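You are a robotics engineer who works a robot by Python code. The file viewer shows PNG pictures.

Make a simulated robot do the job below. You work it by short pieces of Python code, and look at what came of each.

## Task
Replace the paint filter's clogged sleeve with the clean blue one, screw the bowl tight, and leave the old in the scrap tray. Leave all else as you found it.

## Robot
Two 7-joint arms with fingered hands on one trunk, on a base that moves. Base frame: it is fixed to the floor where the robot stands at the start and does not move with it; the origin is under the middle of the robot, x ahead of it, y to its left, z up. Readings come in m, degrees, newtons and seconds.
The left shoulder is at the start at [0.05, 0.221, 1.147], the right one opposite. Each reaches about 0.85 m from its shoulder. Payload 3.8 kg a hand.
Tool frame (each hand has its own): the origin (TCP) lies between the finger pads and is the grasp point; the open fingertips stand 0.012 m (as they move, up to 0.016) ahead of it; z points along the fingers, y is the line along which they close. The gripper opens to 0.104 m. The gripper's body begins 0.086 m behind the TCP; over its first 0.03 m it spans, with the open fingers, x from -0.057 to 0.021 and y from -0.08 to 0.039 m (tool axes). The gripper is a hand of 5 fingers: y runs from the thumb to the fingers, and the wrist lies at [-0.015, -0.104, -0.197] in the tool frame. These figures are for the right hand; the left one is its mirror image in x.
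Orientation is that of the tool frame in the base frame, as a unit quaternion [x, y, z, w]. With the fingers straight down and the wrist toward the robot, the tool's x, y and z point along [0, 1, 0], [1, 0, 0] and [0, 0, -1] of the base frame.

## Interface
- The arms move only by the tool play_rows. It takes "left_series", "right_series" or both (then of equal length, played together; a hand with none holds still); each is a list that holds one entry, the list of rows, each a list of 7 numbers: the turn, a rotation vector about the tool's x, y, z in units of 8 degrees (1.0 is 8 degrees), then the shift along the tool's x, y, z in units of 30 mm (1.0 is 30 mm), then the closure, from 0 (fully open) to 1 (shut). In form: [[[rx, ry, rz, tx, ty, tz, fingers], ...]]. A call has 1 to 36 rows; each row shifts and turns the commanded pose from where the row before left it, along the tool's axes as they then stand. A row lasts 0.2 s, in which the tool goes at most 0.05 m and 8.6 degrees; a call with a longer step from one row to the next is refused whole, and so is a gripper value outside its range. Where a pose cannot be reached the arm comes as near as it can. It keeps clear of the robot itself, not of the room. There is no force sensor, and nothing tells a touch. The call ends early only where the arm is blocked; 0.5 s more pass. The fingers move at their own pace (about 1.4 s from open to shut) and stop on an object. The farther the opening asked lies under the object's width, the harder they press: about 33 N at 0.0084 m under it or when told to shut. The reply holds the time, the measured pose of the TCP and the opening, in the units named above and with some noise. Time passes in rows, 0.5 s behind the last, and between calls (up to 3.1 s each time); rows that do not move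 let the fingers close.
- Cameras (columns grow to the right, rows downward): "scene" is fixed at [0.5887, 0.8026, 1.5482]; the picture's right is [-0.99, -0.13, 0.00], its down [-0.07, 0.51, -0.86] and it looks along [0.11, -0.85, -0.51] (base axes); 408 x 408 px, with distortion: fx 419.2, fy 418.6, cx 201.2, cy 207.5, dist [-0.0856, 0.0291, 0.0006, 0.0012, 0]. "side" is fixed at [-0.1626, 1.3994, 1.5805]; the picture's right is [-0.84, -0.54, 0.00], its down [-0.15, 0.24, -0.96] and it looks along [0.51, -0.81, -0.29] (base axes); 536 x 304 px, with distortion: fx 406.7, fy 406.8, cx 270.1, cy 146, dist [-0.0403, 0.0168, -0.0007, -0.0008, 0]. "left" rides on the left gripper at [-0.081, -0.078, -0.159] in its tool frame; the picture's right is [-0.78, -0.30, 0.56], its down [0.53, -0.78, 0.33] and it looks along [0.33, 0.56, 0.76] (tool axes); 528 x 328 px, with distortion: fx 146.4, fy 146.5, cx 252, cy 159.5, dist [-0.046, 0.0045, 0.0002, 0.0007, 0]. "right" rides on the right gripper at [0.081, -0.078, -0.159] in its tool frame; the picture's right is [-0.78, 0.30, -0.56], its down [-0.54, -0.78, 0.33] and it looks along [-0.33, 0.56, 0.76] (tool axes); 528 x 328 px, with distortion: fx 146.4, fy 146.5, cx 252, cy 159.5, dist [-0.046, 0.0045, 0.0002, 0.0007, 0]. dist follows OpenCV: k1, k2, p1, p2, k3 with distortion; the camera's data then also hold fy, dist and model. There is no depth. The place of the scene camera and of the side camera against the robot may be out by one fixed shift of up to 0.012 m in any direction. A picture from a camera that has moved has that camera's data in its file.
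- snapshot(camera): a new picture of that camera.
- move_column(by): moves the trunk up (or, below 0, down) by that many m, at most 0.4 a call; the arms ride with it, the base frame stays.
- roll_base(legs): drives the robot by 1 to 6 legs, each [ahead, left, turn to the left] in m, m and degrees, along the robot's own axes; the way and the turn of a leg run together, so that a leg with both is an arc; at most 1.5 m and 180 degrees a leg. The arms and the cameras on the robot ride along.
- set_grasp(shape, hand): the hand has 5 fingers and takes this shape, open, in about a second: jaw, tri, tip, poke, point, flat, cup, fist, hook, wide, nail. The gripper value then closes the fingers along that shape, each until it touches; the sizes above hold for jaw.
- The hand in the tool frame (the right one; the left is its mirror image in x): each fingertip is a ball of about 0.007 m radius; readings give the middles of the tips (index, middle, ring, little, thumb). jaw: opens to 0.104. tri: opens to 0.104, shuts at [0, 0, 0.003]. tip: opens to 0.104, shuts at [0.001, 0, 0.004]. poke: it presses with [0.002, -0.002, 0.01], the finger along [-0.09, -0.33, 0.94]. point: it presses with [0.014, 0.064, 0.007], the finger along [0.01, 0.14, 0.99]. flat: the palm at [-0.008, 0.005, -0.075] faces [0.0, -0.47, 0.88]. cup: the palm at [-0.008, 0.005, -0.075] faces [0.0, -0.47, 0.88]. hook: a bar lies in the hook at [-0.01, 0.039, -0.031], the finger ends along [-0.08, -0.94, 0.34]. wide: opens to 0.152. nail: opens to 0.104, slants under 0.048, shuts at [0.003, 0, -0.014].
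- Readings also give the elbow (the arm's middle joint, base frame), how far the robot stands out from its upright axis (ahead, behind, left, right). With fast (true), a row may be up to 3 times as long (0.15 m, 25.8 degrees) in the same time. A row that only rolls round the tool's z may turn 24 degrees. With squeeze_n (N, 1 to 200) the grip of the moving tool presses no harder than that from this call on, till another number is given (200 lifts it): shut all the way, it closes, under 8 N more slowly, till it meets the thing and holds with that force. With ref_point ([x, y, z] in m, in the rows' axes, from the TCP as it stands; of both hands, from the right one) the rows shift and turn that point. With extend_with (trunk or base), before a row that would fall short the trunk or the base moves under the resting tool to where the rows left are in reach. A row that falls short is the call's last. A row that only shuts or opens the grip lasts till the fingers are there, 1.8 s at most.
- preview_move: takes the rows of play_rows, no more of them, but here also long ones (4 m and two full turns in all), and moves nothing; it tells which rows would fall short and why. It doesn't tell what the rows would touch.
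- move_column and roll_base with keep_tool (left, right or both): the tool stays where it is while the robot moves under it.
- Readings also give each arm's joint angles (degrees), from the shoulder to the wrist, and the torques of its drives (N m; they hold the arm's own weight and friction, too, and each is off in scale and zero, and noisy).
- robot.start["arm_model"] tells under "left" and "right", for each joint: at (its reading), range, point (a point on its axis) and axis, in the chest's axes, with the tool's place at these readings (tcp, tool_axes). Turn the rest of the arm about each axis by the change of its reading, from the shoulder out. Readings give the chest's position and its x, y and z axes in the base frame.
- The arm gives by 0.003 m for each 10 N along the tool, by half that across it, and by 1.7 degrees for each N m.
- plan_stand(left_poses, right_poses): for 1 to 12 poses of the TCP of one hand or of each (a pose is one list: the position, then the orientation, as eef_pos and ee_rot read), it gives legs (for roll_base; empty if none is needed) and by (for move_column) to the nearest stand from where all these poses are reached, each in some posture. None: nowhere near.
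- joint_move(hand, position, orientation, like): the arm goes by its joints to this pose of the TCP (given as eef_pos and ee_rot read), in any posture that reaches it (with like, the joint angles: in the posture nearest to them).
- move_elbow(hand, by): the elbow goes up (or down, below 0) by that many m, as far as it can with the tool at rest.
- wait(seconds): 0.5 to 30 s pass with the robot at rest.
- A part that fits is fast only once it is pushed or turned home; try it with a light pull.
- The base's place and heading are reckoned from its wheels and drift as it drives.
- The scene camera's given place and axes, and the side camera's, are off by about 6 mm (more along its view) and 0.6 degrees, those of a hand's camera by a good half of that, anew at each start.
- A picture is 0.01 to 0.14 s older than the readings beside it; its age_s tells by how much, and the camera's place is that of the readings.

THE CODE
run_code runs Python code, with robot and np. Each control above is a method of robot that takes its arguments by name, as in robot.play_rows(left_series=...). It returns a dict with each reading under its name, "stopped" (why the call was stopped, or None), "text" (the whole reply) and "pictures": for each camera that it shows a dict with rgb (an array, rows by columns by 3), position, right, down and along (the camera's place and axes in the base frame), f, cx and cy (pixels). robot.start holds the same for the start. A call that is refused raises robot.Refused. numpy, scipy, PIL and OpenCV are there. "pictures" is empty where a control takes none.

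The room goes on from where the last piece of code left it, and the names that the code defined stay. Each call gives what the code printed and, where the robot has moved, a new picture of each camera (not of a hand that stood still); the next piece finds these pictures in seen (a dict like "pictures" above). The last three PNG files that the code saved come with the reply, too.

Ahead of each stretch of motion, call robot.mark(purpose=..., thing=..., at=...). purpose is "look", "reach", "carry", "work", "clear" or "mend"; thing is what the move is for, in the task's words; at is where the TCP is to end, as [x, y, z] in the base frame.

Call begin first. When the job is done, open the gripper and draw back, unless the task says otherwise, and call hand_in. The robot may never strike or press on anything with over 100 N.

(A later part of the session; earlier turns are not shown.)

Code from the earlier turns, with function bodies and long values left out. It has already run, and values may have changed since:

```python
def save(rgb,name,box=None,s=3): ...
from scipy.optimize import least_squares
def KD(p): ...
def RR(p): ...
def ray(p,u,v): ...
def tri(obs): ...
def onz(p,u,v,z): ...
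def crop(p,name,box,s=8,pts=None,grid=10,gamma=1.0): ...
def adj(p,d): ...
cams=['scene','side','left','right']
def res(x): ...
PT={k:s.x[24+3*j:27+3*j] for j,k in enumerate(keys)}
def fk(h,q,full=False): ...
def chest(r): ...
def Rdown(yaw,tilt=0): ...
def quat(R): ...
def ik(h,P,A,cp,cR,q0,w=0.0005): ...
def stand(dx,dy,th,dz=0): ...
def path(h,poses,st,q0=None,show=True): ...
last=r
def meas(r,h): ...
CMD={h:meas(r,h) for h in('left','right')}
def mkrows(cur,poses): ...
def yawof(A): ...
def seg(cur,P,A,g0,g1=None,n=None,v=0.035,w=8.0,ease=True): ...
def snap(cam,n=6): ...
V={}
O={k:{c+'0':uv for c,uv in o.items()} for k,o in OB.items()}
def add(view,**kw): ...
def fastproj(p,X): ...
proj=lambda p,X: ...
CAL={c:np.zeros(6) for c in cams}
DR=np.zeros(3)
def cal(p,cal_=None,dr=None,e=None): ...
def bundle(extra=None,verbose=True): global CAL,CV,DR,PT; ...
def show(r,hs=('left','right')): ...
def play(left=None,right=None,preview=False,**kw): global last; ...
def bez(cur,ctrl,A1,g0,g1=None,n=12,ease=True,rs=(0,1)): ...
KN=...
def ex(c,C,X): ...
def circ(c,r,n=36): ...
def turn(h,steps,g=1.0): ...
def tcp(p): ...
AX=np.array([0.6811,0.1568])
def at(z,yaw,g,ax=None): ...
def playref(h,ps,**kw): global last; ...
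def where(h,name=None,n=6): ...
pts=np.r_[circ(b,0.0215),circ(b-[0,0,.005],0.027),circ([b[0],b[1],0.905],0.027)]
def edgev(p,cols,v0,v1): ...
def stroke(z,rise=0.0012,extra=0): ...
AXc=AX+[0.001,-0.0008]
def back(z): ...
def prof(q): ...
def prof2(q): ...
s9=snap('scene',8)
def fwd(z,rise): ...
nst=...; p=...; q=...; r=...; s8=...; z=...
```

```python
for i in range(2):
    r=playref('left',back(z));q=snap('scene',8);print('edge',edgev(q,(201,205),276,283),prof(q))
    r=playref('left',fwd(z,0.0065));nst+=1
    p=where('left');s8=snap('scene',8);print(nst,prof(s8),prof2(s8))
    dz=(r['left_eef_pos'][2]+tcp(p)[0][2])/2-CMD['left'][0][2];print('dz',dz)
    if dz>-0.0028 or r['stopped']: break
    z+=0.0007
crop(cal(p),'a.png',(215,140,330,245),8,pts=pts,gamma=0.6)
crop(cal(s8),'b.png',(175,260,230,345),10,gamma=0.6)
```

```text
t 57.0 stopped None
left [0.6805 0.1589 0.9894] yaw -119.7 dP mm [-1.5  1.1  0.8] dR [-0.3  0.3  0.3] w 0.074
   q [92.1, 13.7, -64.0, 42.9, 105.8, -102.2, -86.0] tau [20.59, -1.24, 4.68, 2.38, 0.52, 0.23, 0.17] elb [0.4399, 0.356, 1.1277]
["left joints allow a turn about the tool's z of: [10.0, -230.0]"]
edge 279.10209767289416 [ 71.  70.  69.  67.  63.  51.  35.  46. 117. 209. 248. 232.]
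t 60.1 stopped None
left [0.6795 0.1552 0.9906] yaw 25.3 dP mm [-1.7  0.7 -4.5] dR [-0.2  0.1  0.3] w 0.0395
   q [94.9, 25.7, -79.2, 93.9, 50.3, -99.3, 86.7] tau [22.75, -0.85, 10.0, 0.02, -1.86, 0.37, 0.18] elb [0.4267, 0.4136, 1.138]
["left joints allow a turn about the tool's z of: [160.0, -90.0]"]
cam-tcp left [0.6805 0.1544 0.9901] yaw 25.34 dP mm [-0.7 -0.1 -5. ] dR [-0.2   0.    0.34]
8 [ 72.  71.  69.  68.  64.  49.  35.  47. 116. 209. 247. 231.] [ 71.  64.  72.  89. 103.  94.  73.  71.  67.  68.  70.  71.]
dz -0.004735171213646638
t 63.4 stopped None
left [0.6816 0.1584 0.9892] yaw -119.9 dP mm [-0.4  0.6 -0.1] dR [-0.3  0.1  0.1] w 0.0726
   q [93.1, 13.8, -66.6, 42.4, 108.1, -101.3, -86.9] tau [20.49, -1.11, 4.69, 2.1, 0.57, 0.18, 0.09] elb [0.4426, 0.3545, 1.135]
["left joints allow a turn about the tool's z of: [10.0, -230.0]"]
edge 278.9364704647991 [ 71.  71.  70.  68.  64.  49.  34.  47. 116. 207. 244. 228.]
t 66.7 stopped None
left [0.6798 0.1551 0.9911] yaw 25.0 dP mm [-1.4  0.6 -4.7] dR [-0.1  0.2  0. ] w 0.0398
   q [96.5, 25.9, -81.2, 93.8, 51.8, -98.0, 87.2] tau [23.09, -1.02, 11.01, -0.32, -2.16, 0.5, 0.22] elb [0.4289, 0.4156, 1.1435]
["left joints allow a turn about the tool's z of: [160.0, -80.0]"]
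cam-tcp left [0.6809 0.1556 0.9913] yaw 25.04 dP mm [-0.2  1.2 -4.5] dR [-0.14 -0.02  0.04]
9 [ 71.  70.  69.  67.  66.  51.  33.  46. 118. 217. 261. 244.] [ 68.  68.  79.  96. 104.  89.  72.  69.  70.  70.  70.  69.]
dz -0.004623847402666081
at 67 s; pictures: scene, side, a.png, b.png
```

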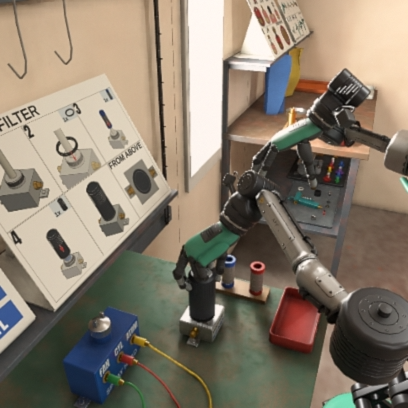

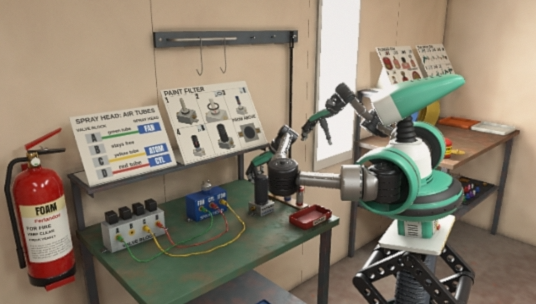

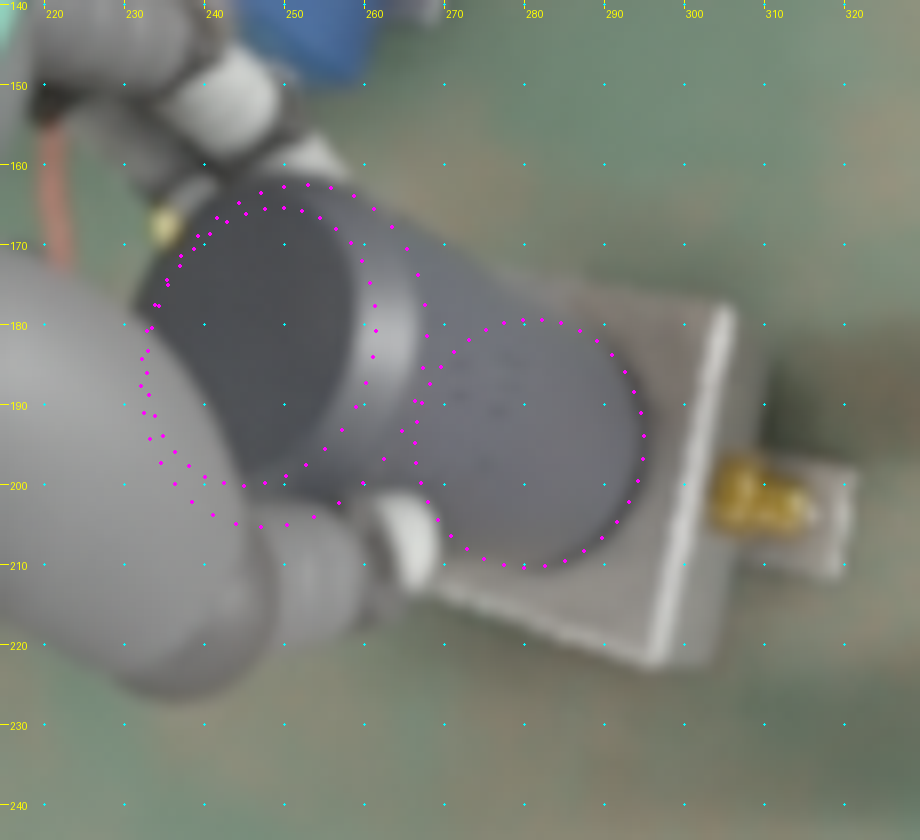

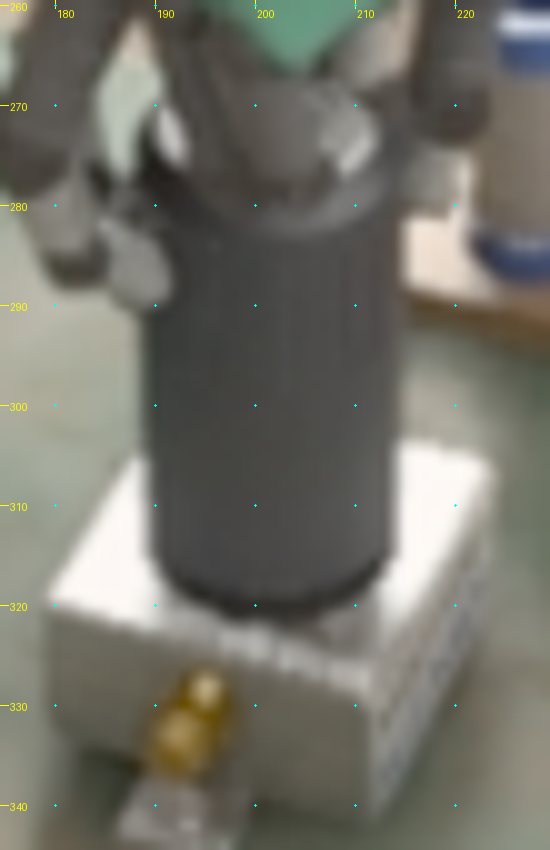

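```python
for i in range(3):
    r=playref('left',back(z));q=snap('scene',8);print('edge',edgev(q,(201,205),275,282),prof(q))
    r=playref('left',fwd(z,0.0065));nst+=1
    p=where('left');s8=snap('scene',8);print(nst,prof(s8),prof2(s8))
    dz=(r['left_eef_pos'][2]+tcp(p)[0][2])/2-CMD['left'][0][2];print('dz',dz)
    if dz>-0.0028 or r['stopped']: break
    z+=0.0006
crop(cal(p),'a.png',(215,140,330,245),8,pts=pts,gamma=0.6)
crop(cal(s8),'b.png',(175,260,230,345),10,gamma=0.6)
```

```text
t 70.2 stopped None
left [0.6804 0.1569 0.9911] yaw -119.7 dP mm [-1.6 -0.9  1.1] dR [-0.2  0.2  0.3] w 0.0716
   q [93.4, 14.0, -67.0, 42.6, 108.6, -101.3, -86.4] tau [20.6, -1.39, 4.81, 2.36, 0.5, 0.32, 0.14] elb [0.4424, 0.3574, 1.1338]
["left joints allow a turn about the tool's z of: [10.0, -230.0]"]
edge 278.7225629097061 [ 72.  71.  69.  68.  66.  50.  32.  47. 118. 209. 246. 231.]
t 73.5 stopped None
left [0.6809 0.1532 0.9959] yaw 25.2 dP mm [-0.3 -1.3 -0.6] dR [-0.3 -0.2  0.2] w 0.0397
   q [97.3, 25.9, -82.2, 93.6, 52.4, -97.4, 87.7] tau [18.06, -1.24, 8.07, -0.17, -0.94, 0.18, 0.11] elb [0.4285, 0.4151, 1.1508]
["left joints allow a turn about the tool's z of: [160.0, -90.0]"]
cam-tcp left [0.6817 0.1543 0.9955] yaw 25.18 dP mm [ 0.5 -0.1 -1. ] dR [-0.21 -0.32  0.18]
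10 [ 73.  72.  71.  72.  70.  44.  36.  47. 120. 220. 263. 243.] [ 79.  93. 103.  99.  76.  73.  81.  76.  74.  74.  74.  74.]
dz -0.0007916148271197576
at 73 s; pictures: scene, left, side, a.png, b.png
```

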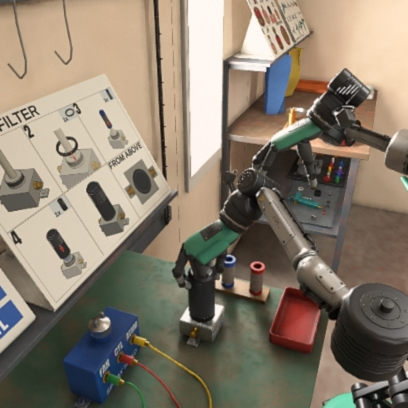

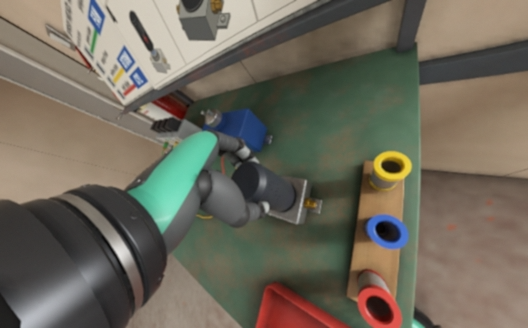

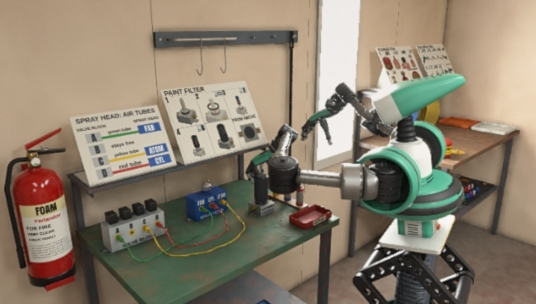

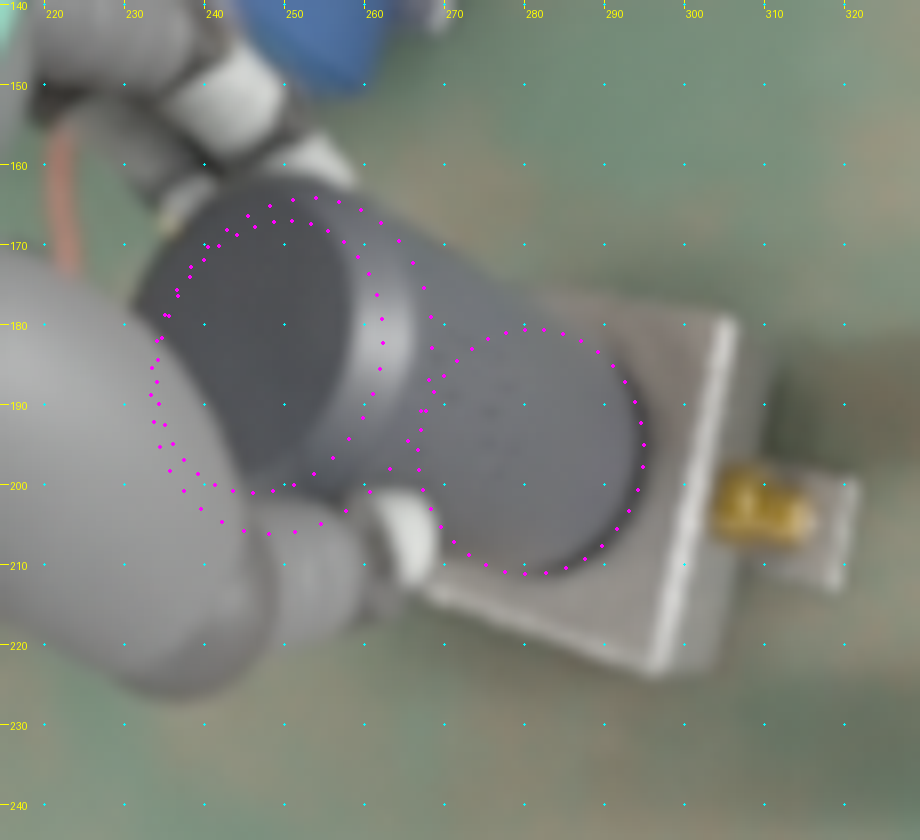

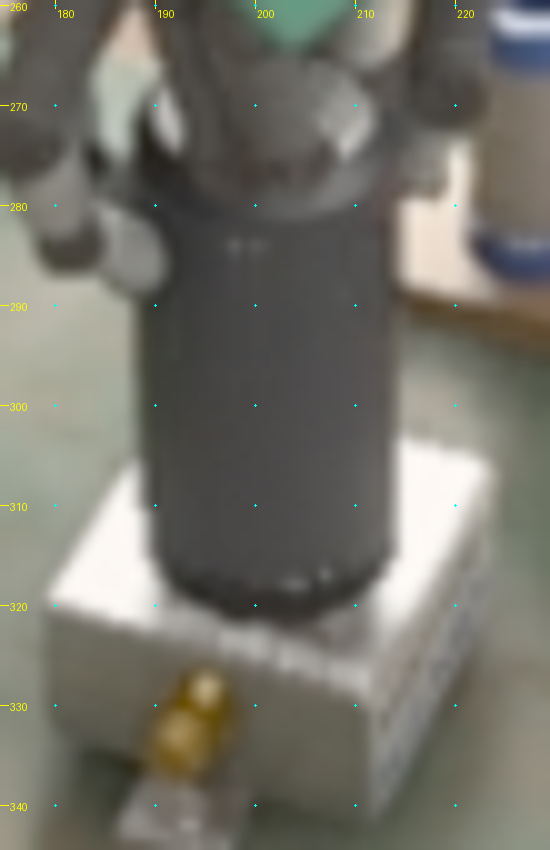

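```python
SEAT=dict(z=z,AXc=AXc.copy(),img=p,scene=s8);print(z)
robot.mark(purpose='carry',thing="paint filter's bowl (lift off)",at=[*AX,1.105])
ps=[at(zz,25,1,AXc) for zz in(1.003,1.015,1.033,1.055,1.077,1.095,1.105)]
pv=play(left=ps,preview=True)
if pv['text'].startswith('every'): r=play(left=ps);print(r['left_fingertips'])
p=where('left','left8');s10=snap('scene',8);t=snap('right',8);sd10=snap('side',8)
crop(cal(p),'a.png',(215,140,330,245),8,gamma=0.7)
crop(cal(s10),'b.png',(165,210,240,345),8,gamma=0.7)
crop(t,'c.png',(130,50,215,150),9,gamma=0.7)
```

```text
0.9900000000000001
every row is in reach
left fingertips at the last pose, as now bent (base frame): [[0.712, 0.159, 1.102], [0.705, 0.176, 1.102], [0.667, 0.176, 1.172], [0.66, 0.186, 1.177], [0.654, 0.142, 1.103]]
t 75.2 stopped None
left [0.6813 0.1538 1.1031] yaw 25.2 dP mm [ 0.1 -0.7 -1.9] dR [-0.2 -0.   0.2] w 0.0397
   q [107.4, 22.5, -76.7, 86.8, 59.8, -104.5, 80.7] tau [18.68, 0.11, 7.27, -0.31, -0.97, 0.29, 0.16] elb [0.4266, 0.3964, 1.2019]
["left joints allow a turn about the tool's z of: [140.0, -70.0]"]
[[-0.0097, 0.0302, 0.0039], [0.0088, 0.031, 0.0046], [0.0249, -0.0029, -0.0658], [0.0369, -0.0061, -0.0713], [0.0, -0.0303, 0.0026]]
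cam-tcp left [0.6823 0.1543 1.1049] yaw 25.09 dP mm [ 1.1 -0.1 -0.1] dR [-0.08 -0.12  0.09]
at 75 s; pictures: scene, left, side, a.png, b.png, c.png
```

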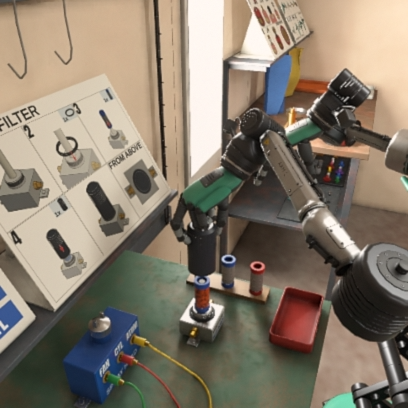

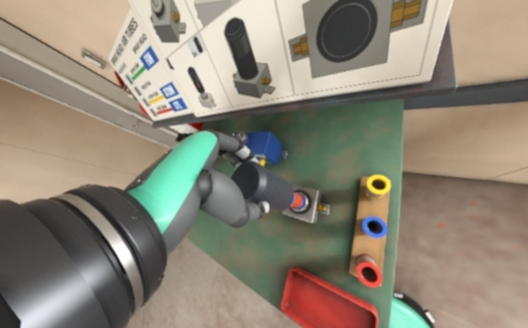

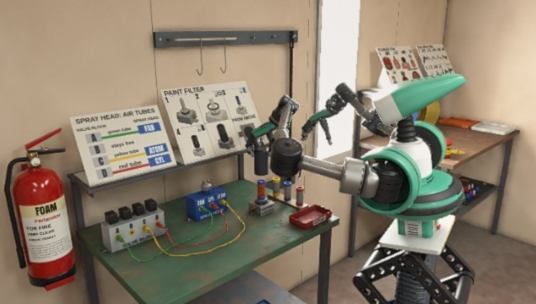

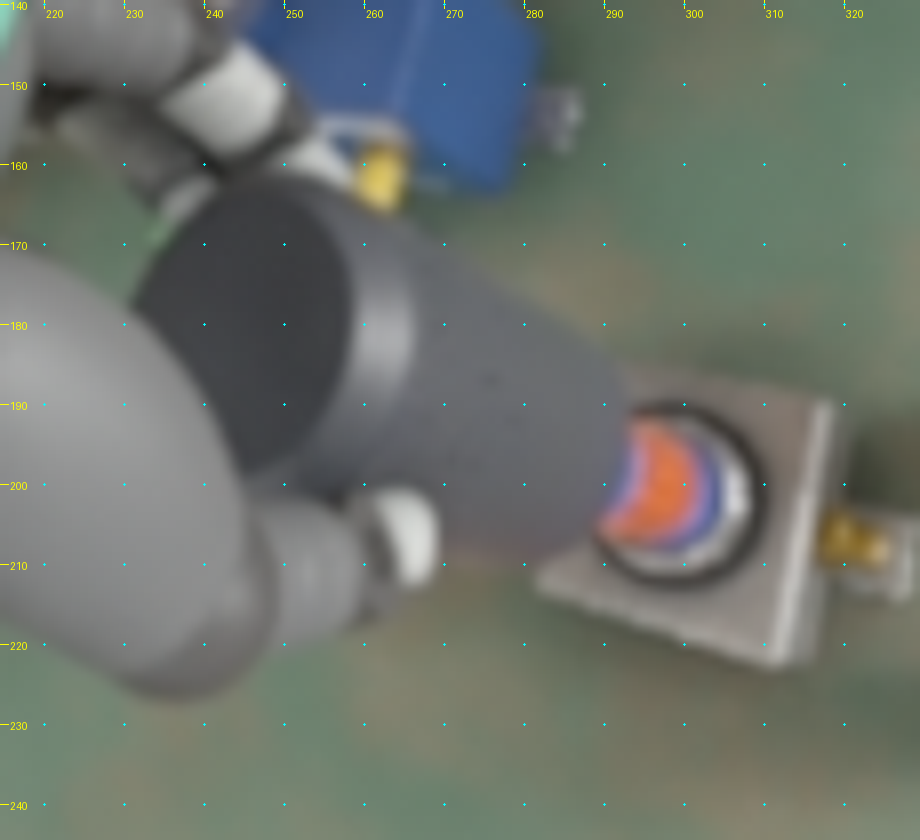

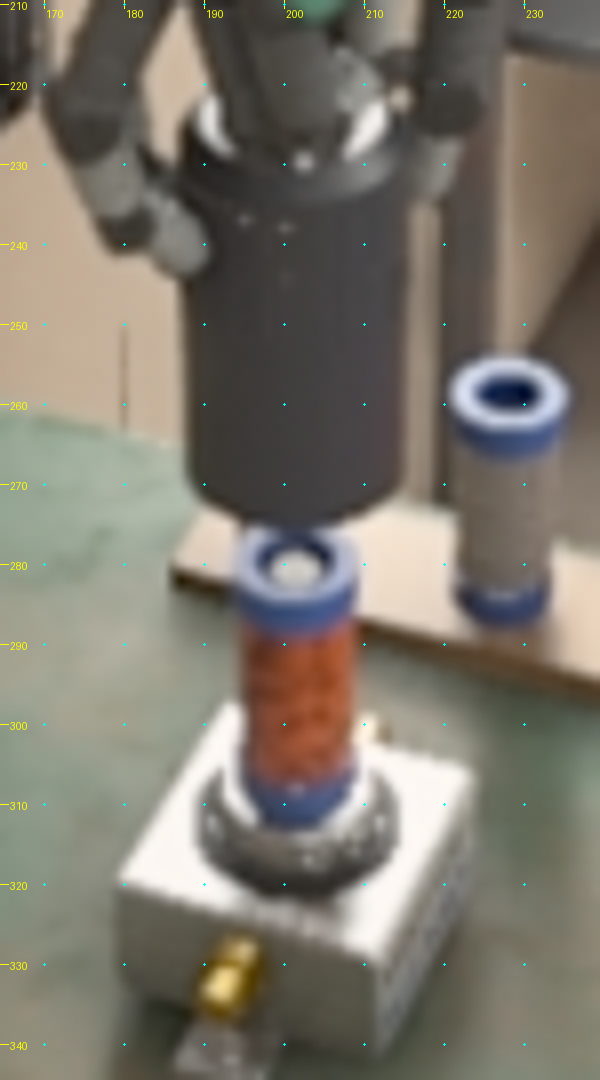

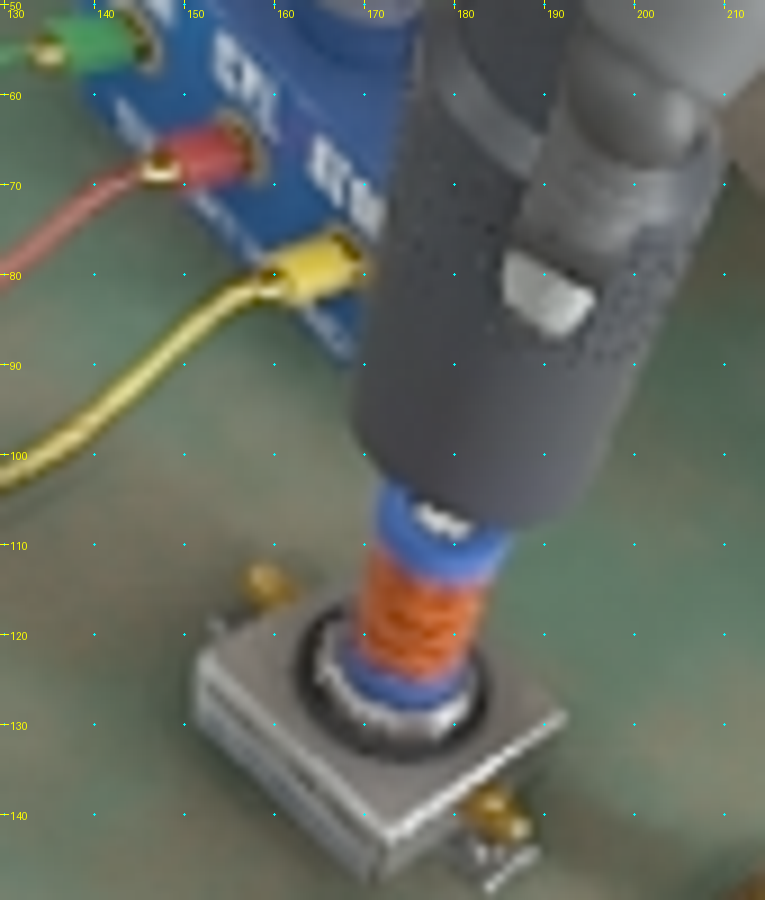

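```python
print('old top',tri([(cal(s10),201.2,279.3),(cal(t),178.8,106.3)]))
LIFT=dict(cmd=CMD['left'],img=p,scene=s10,right=t,q=last['left_joint angles'])
robot.mark(purpose='reach',thing='clogged sleeve (bowl held aside)',at=[*AX,1.025])
r=robot.set_grasp(shape='tri',hand='right');print(r['right_fingertips'],r['right_eef_pos'],r['right_ee_rot'],r['left_gripper_width'])
CMD['right']=(np.mean([meas(r,'right')[0],meas(last,'right')[0],tcp(t)[0],[0.5235,-0.005,1.143]],0),Rdown(-0.03));print(CMD['right'][0])
YR=35
pl=bez(CMD['left'],[(0.63,0.28,1.125),(0.59,0.36,1.03)],Rdown(-45),1.0,n=10)
pr=[(*CMD['right'],0.0)]*4+bez(CMD['right'],[(0.64,0.11,1.12),(*AX,1.07),(*AX,1.025)],Rdown(YR),0,0.4,n=10)
pv=play(left=pl,right=pr,preview=True)
if pv['text'].startswith('every'): r=play(left=pl,right=pr);print(r['right_fingertips'])
V['right9']=where('right',n=8);V['left9']=where('left',n=8);s11=snap('scene',8)
crop(V['right9'],'a.png',(180,110,310,245),8,gamma=0.8)
crop(V['left9'],'b.png',(250,40,420,200),6,gamma=0.8)
crop(s11,'c.png',(165,230,245,345),8,gamma=0.8)
```

```text
old top (array([0.68141913, 0.15476642, 0.9907538 ]), [array([0.3, 0.2]), array([ 0.2, -0.2])])
[[0.0079, 0.0578, 0.0029], [-0.0092, 0.0586, 0.0042], [-0.0249, -0.0066, -0.0517], [-0.0373, -0.0085, -0.0556], [0.0, -0.0582, 0.0021]] [0.5239, -0.0067, 1.1434] [0.707, 0.707, 0.0, 0.0] 0.0401
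[ 0.52350292 -0.00635891  1.14278027]
every row is in reach
left fingertips at the last pose, as now bent (base frame): [[0.604, 0.332, 1.027], [0.618, 0.345, 1.027], [0.604, 0.381, 1.097], [0.611, 0.39, 1.102], [0.567, 0.38, 1.028]]
right fingertips at the last pose, as now bent (base frame): [[0.723, 0.197, 1.023], [0.734, 0.184, 1.022], [0.689, 0.133, 1.078], [0.694, 0.122, 1.081], [0.632, 0.124, 1.024]]
t 79.4 stopped None
left [0.5891 0.3596 1.0304] yaw -44.8 dP mm [-0.9 -0.4  0.4] dR [0.1 0.  0.2] w 0.0398
   q [86.9, 77.2, -63.8, 110.4, 100.6, -68.9, -12.4] tau [11.12, 0.51, 8.5, -0.16, 0.08, 1.07, 0.13] elb [0.2446, 0.5906, 1.1414]
right [0.6799 0.1584 1.0259] yaw 35.1 dP mm [-1.2  1.6  0.9] dR [0.1 0.1 0.1] w 0.06
   q [95.4, 17.3, -73.7, 82.9, 67.4, -72.7, 30.0] tau [16.87, -0.65, 9.28, 0.11, -0.34, 0.82, 0.17] elb [0.4399, -0.1885, 1.1403]
["left joints allow a turn about the tool's z of: [150.0, -190.0]", "right joints allow a turn about the tool's z of: [100.0, -80.0]"]
[[0.0088, 0.0366, 0.0045], [-0.0094, 0.0367, 0.004], [-0.0248, -0.0071, -0.056], [-0.0363, -0.0086, -0.0609], [0.0002, -0.037, 0.0026]]
cam-tcp right [0.6796 0.1577 1.0259] yaw 35.13 dP mm [-1.5  0.9  0.9] dR [0.14 0.18 0.13]
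cam-tcp left [0.5881 0.3598 1.0298] yaw -44.74 dP mm [-1.9 -0.2 -0.2] dR [-0.09  0.1   0.26]
at 79 s; pictures: scene, right, left, side, a.png, b.png, c.png
```

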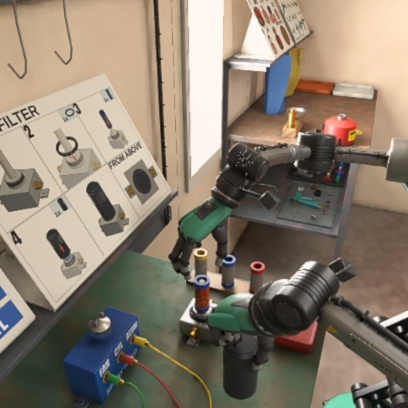

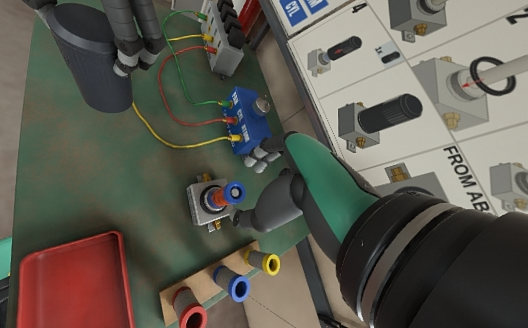

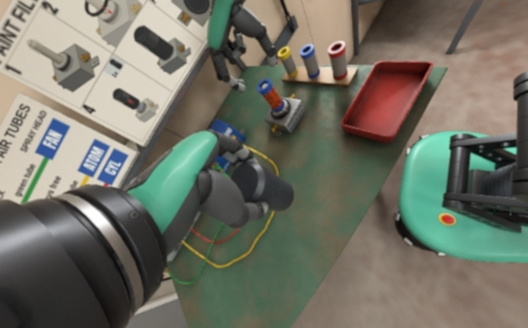

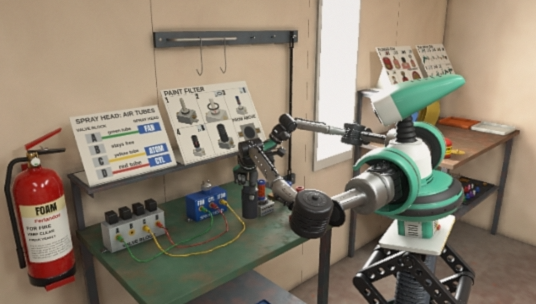

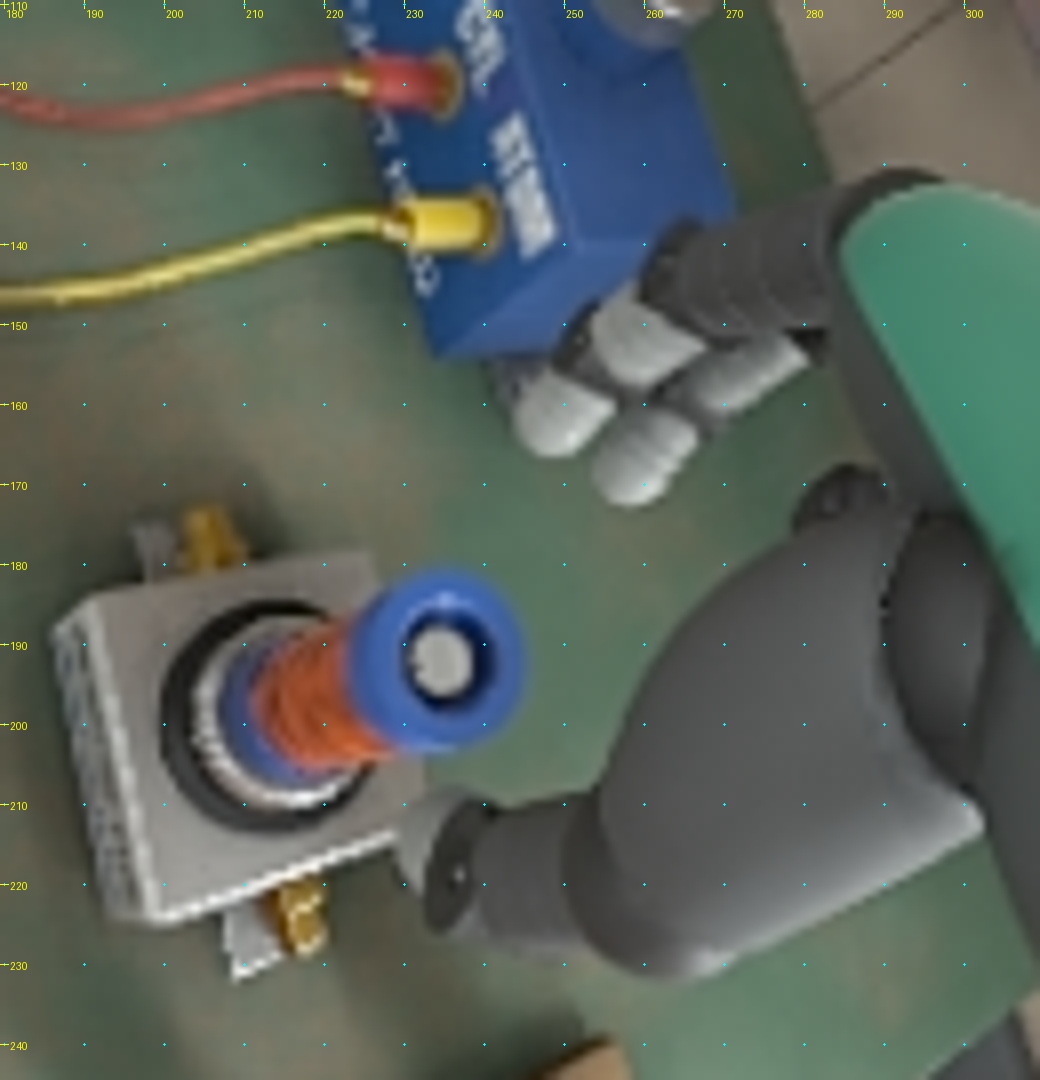

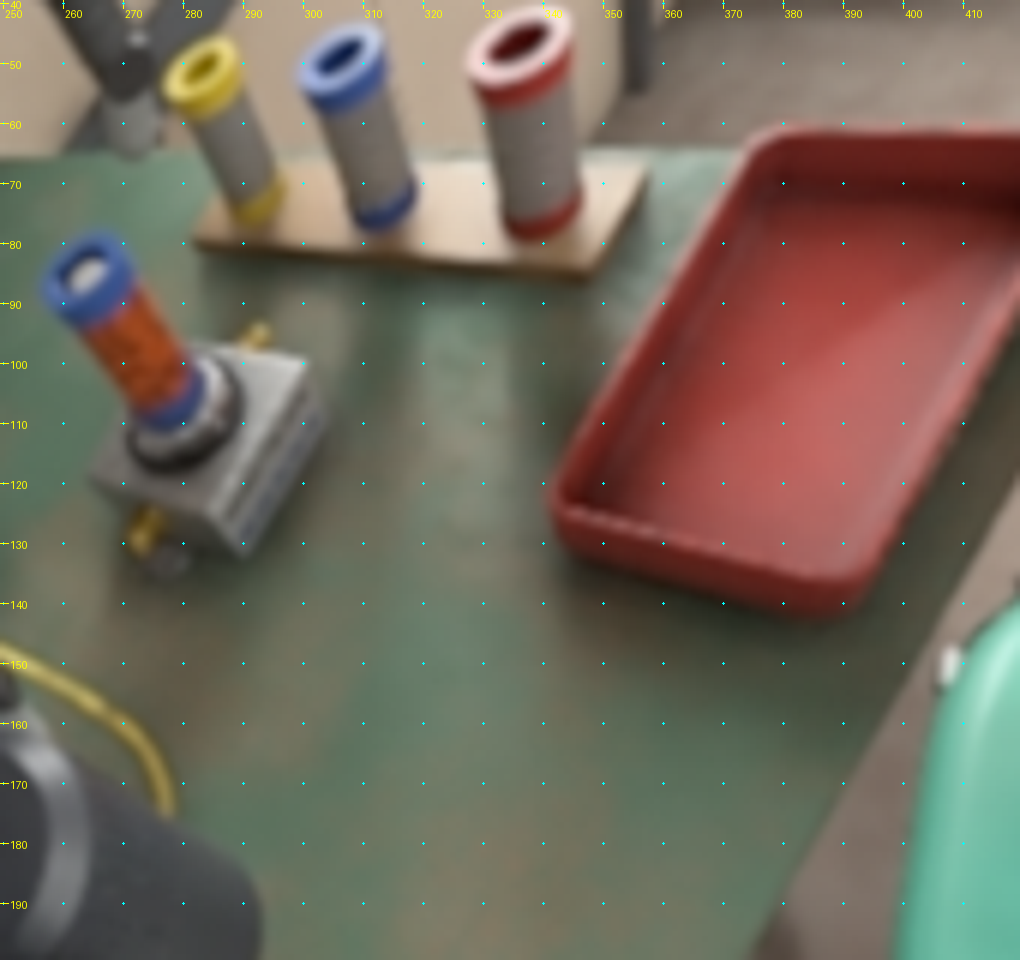

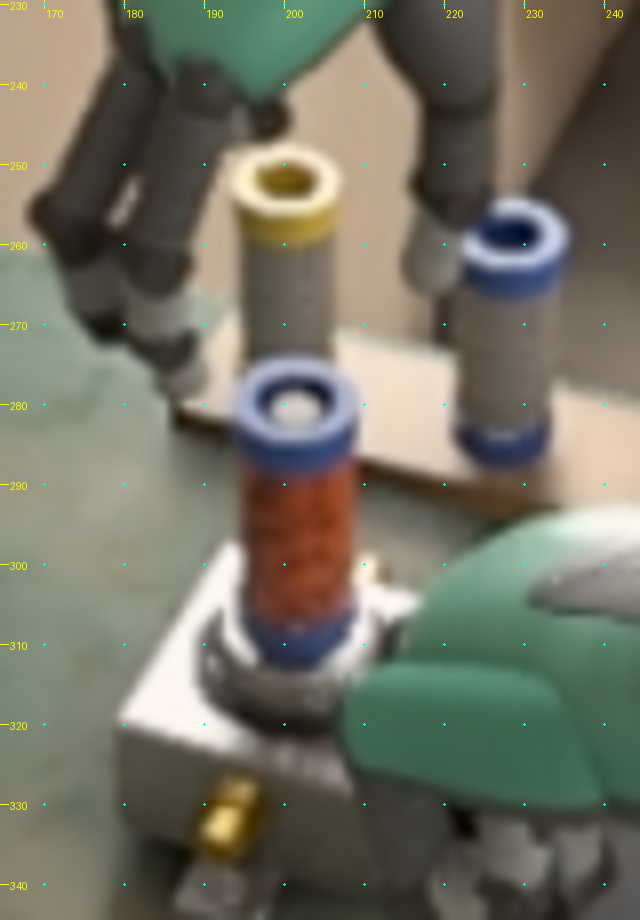

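```python
crop(V['right9'],'a.png',(150,235,295,328),8)
import inspect
def fitcirc(obs,x0,r0):
    pass
add('right9',old=(235.6,192.2),hFL=(190.2,184.2),hFR=(198.8,224.2),hBL=(225.5,178.3))
add('left9',old=(263.3,84.3),yel=(283.1,50.8),blue=(306.2,48.9),red=(335.9,46.4),hFL=(284.5,125.8),hFR=(300.7,99.6),hBL=(264,119.3),plankFL=(348,84.3),plankFR=(357.6,67.5))
add('scene0',old=(201.4,279.3))
```

```text
at 79 s; pictures: a.png
```

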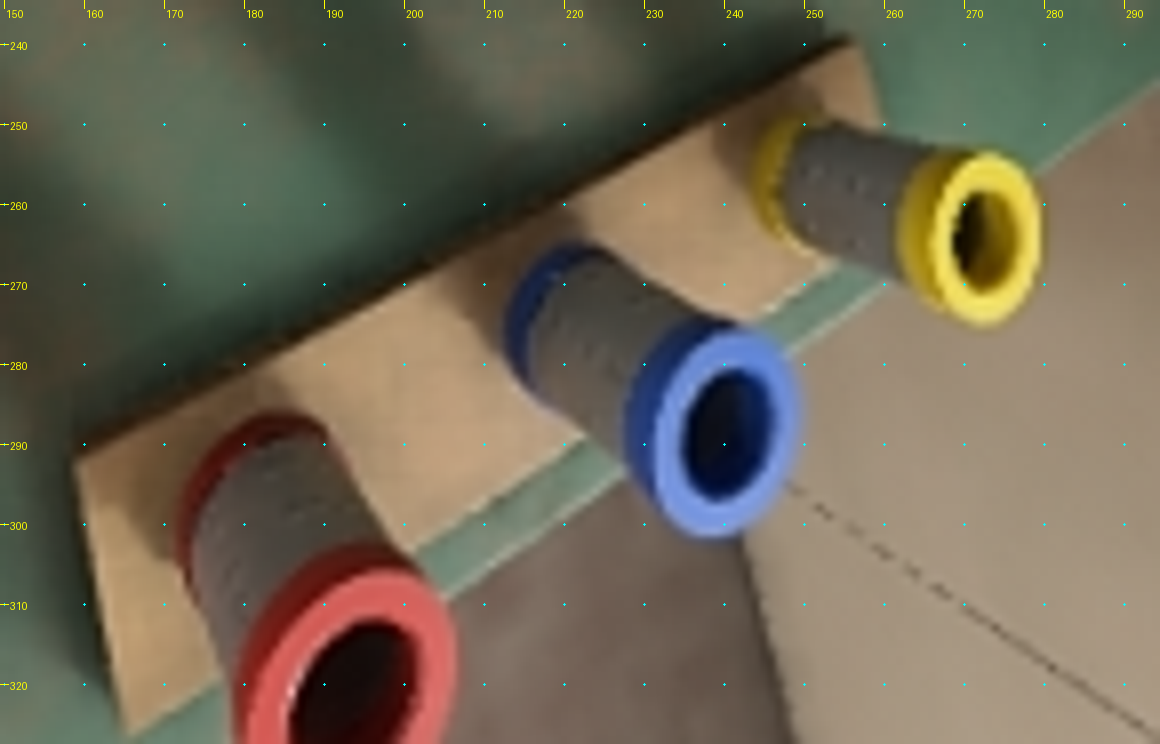

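```python
add('right9',blue=(240.4,288.3),yel=(273.0,264.3),plankFL=(158.8,292),plankFR=(165.2,326.3))
def bundle(extra=None,verbose=True):
    global CAL,DR,PT,CV
    keys=[k for k in O if len(O[k])>1];hv=[v for v in V if V[v]['cam'] in('left','right') and any(v in O[k] for k in keys)]
    n0=27+6*len(hv)
    def un(x):
        c={c:x[6*i:6*i+6] for i,c in enumerate(cams)};E={v:x[27+6*i:33+6*i] for i,v in enumerate(hv)}
        return c,x[24:27],{v:cal(V[v],c,x[24:27],E.get(v)) for v in hv+['scene0','side0']},{k:x[n0+3*j:n0+3*j+3] for j,k in enumerate(keys)}
    def res(x):
        c,dr,C,X=un(x);r=[]
        for v in C:
            ks=[k for k in keys if v in O[k]]
            if ks: r+=list(((proj(C[v],[X[k] for k in ks])-[O[k][v] for k in ks])/np.array([[0.25 if k in('yel','blue','red','old','core') else 0.7] for k in ks])).ravel())
        for i,cc in enumerate(cams):
            s=(0.009,0.008) if i<2 else (0.0025,0.005)
            r+=list(c[cc][:3]/s[0])+list(c[cc][3:]/s[1])
        r+=list(dr/[0.004,0.004,0.005]);r+=list((x[27:n0].reshape(-1,6)/[.0007,.0007,.0007,.002,.002,.002]).ravel())
        if extra: r+=list(extra(c,C,X))
        return np.array(r)
    x0=np.r_[np.zeros(n0),np.concatenate([tri([(V[v],*uv) for v,uv in O[k].items()])[0] for k in keys])]
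    s=least_squares(res,x0,loss='soft_l1',x_scale=0.001)
    CAL,DR,CV,PT=un(s.x)
    cov=np.linalg.inv(s.jac.T@s.jac);sd=np.sqrt(np.diag(cov))
    if verbose:
        print('cost',s.cost,'drift',DR.round(4))
        for c in cams: print(c,CAL[c].round(4))
        for j,k in enumerate(keys): print(k,PT[k].round(4),sd[n0+3*j:n0+3*j+3].round(4),{v:list(map(float,(proj(CV[v],PT[k])[0]-uv).round(1))) for v,uv in O[k].items() if np.abs(proj(CV[v],PT[k])[0]-uv).max()>1})
Pr,Ar=tcp(V['right9']);tr=Pr+np.array(last['right_fingertips'])@Ar.T
KN+=[('right9',tr[0],(248.8,161.5),0.8),('right9',tr[1],(258.3,167.8),0.8),('scene0',tr[4],(218.3,262.3),1.2),('scene0',tr[0],(187.3,275.8),1.2)]
bundle(ex);print(ex(None,CV,None).round(1))
o=PT['old'];pp=np.r_[circ(o,0.0157),circ(o,0.009),circ(o-[0,0,0.076],0.0145),circ([o[0],o[1],0.902],0.026),tr]
crop(CV['right9'],'a.png',(180,150,270,235),10,pts=pp)
o=PT['blue'];pp=np.r_[circ(o,0.0157),circ(o,0.009),circ(o-[0,0,0.076],0.0145)]
crop(CV['right9'],'b.png',(205,255,260,310),12,pts=pp)
```

```text
cost 32.120213683524334 drift [ 0.0006  0.0008 -0.0026]
scene [-0.0047  0.0048 -0.0003  0.0053 -0.0053  0.0008]
side [-0.005  -0.0006 -0.0027  0.0021 -0.0035  0.0008]
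left [-0.0008  0.0022  0.0021 -0.0016  0.0026 -0.0026]
right [0.0042 0.0009 0.0041 0.0012 0.0025 0.0013]
bowl [0.6809 0.1577 1.0062] [0.0009 0.0009 0.0015] {}
yel [0.7036 0.0066 0.9487] [0.0008 0.0009 0.0013] {}
blue [0.6363 0.0238 0.9486] [0.0006 0.0008 0.0013] {}
red [0.569  0.041  0.9487] [0.0006 0.0008 0.0012] {}
hFL [0.6549 0.2016 0.9001] [0.0008 0.0007 0.002 ] {'scene0': [-0.1, 1.6], 'side0': [-0.6, 1.5]}
hFR [0.6359 0.1297 0.9007] [0.0007 0.0008 0.0017] {'right9': [-0.1, 1.1]}
hFLb [0.6534 0.2013 0.8634] [0.0013 0.0013 0.0023] {}
hBL [0.7253 0.1822 0.8989] [0.0012 0.001  0.0024] {'left3': [0.2, 1.0]}
tcorner [0.3902 0.0401 0.8537] [0.0014 0.0019 0.0037] {}
plankFL [0.5463 0.0723 0.8726] [0.0008 0.0009 0.0018] {}
plankFR [0.5346 0.0247 0.8713] [0.0009 0.0013 0.002 ] {}
hBR [0.7079 0.1118 0.899 ] [0.0021 0.0013 0.0043] {}
old [0.6813 0.1551 0.9909] [0.0007 0.0007 0.0013] {}
[-0.1 -0.4 -0.4  0.4 -0.8  0.3 -1.4 -0.2 -1.4 -0.9 -0.5  0.7 -0.4 -0.2 -0.8  0.1 -0.2  0.3  0.  -0.1  0.   0.5]
at 79 s; pictures: a.png, b.png
```

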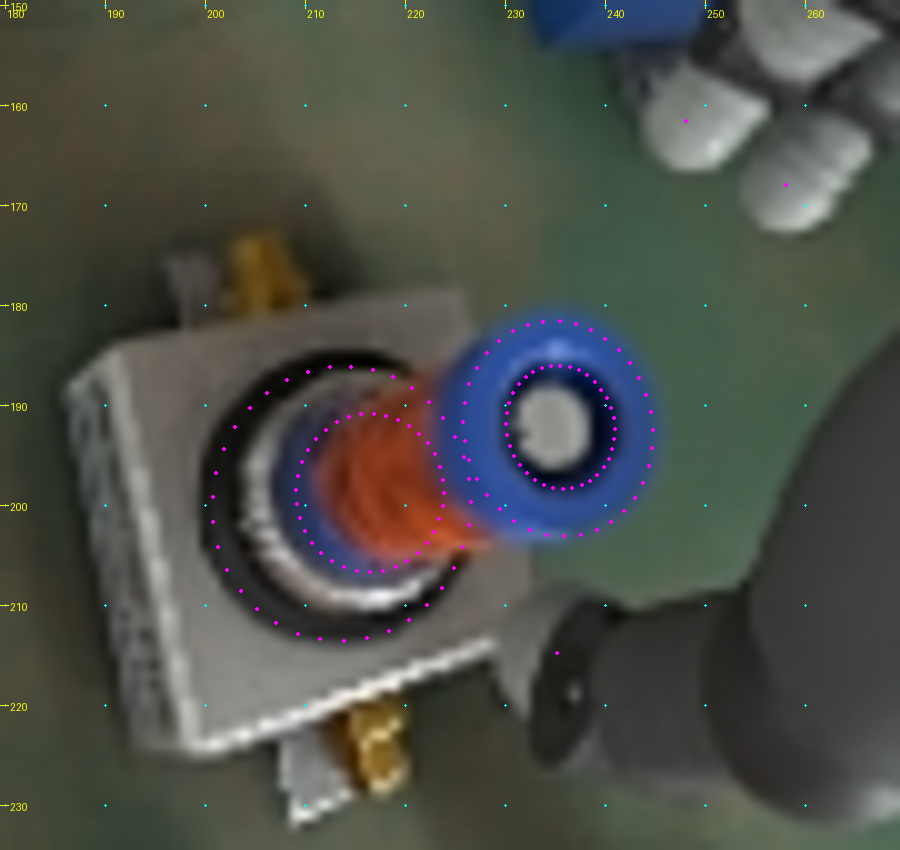

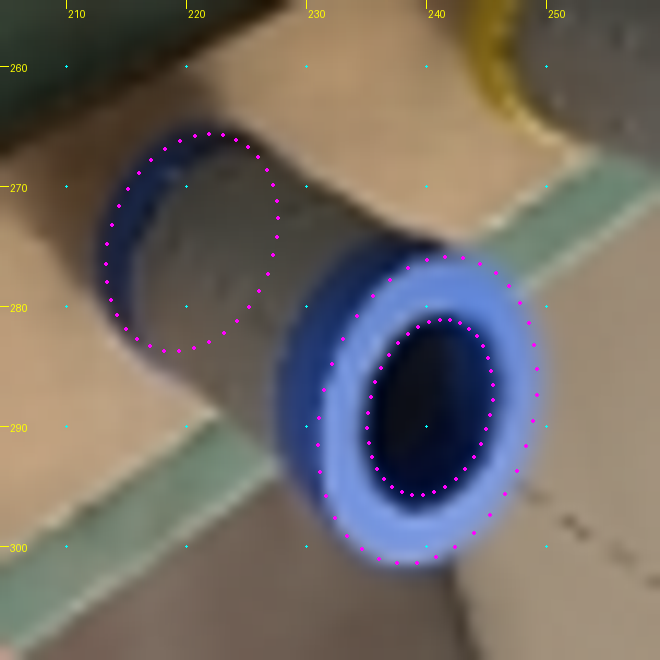

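```python
CMD['right']=(CMD['right'][0]+np.array([-0.0012,0.0011,0.0008]),CMD['right'][1])
RR_=np.array([-0.0003,0.001,0]);AR=Rdown(YR)
def atr(xy,z,g,A=None):
    A=AR if A is None else A
    return (np.array([xy[0],xy[1],z])-A@RR_,A,g)
CO=np.array([0.6813,0.1556]);ZS=0.975
robot.mark(purpose='reach',thing='clogged sleeve',at=[*CO,ZS])
ps=[atr(CO,1.015,0.4),atr(CO,0.998,0.42),atr(CO,0.983,0.45),atr(CO,ZS,0.5),atr(CO,ZS,1.0)]
r=play(right=ps,squeeze_n=22);print(r['right_fingertips'])
G1=where('right',n=8);G1l=snap('left',8);G1s=snap('scene',8)
crop(G1,'a.png',(190,140,290,235),10,gamma=0.8)
crop(G1l,'b.png',(235,55,315,140),10,gamma=0.8)
crop(G1s,'c.png',(170,255,235,335),10,gamma=0.8)
```

```text
t 82.6 stopped None
right [0.6803 0.1549 0.9744] yaw 35.1 dP mm [-0.  -0.4 -0.6] dR [-0.1  0.1  0.1] w 0.0215
   q [90.4, 18.6, -75.9, 84.7, 63.0, -68.6, 31.1] tau [16.73, -0.9, 8.93, 0.71, -0.21, 0.66, 0.2] elb [0.4372, -0.1973, 1.1155]
["right joints allow a turn about the tool's z of: [110.0, -80.0]"]
[[0.0077, 0.0171, 0.0044], [-0.0085, 0.0149, 0.0035], [-0.0249, -0.0069, -0.0604], [-0.0362, -0.0064, -0.0654], [0.0006, -0.0197, 0.002]]
cam-tcp right [0.68   0.156  0.9744] yaw 35.11 dP mm [-0.3  0.8 -0.6] dR [0.06 0.03 0.11]
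at 83 s; pictures: scene, right, side, a.png, b.png, c.png
```

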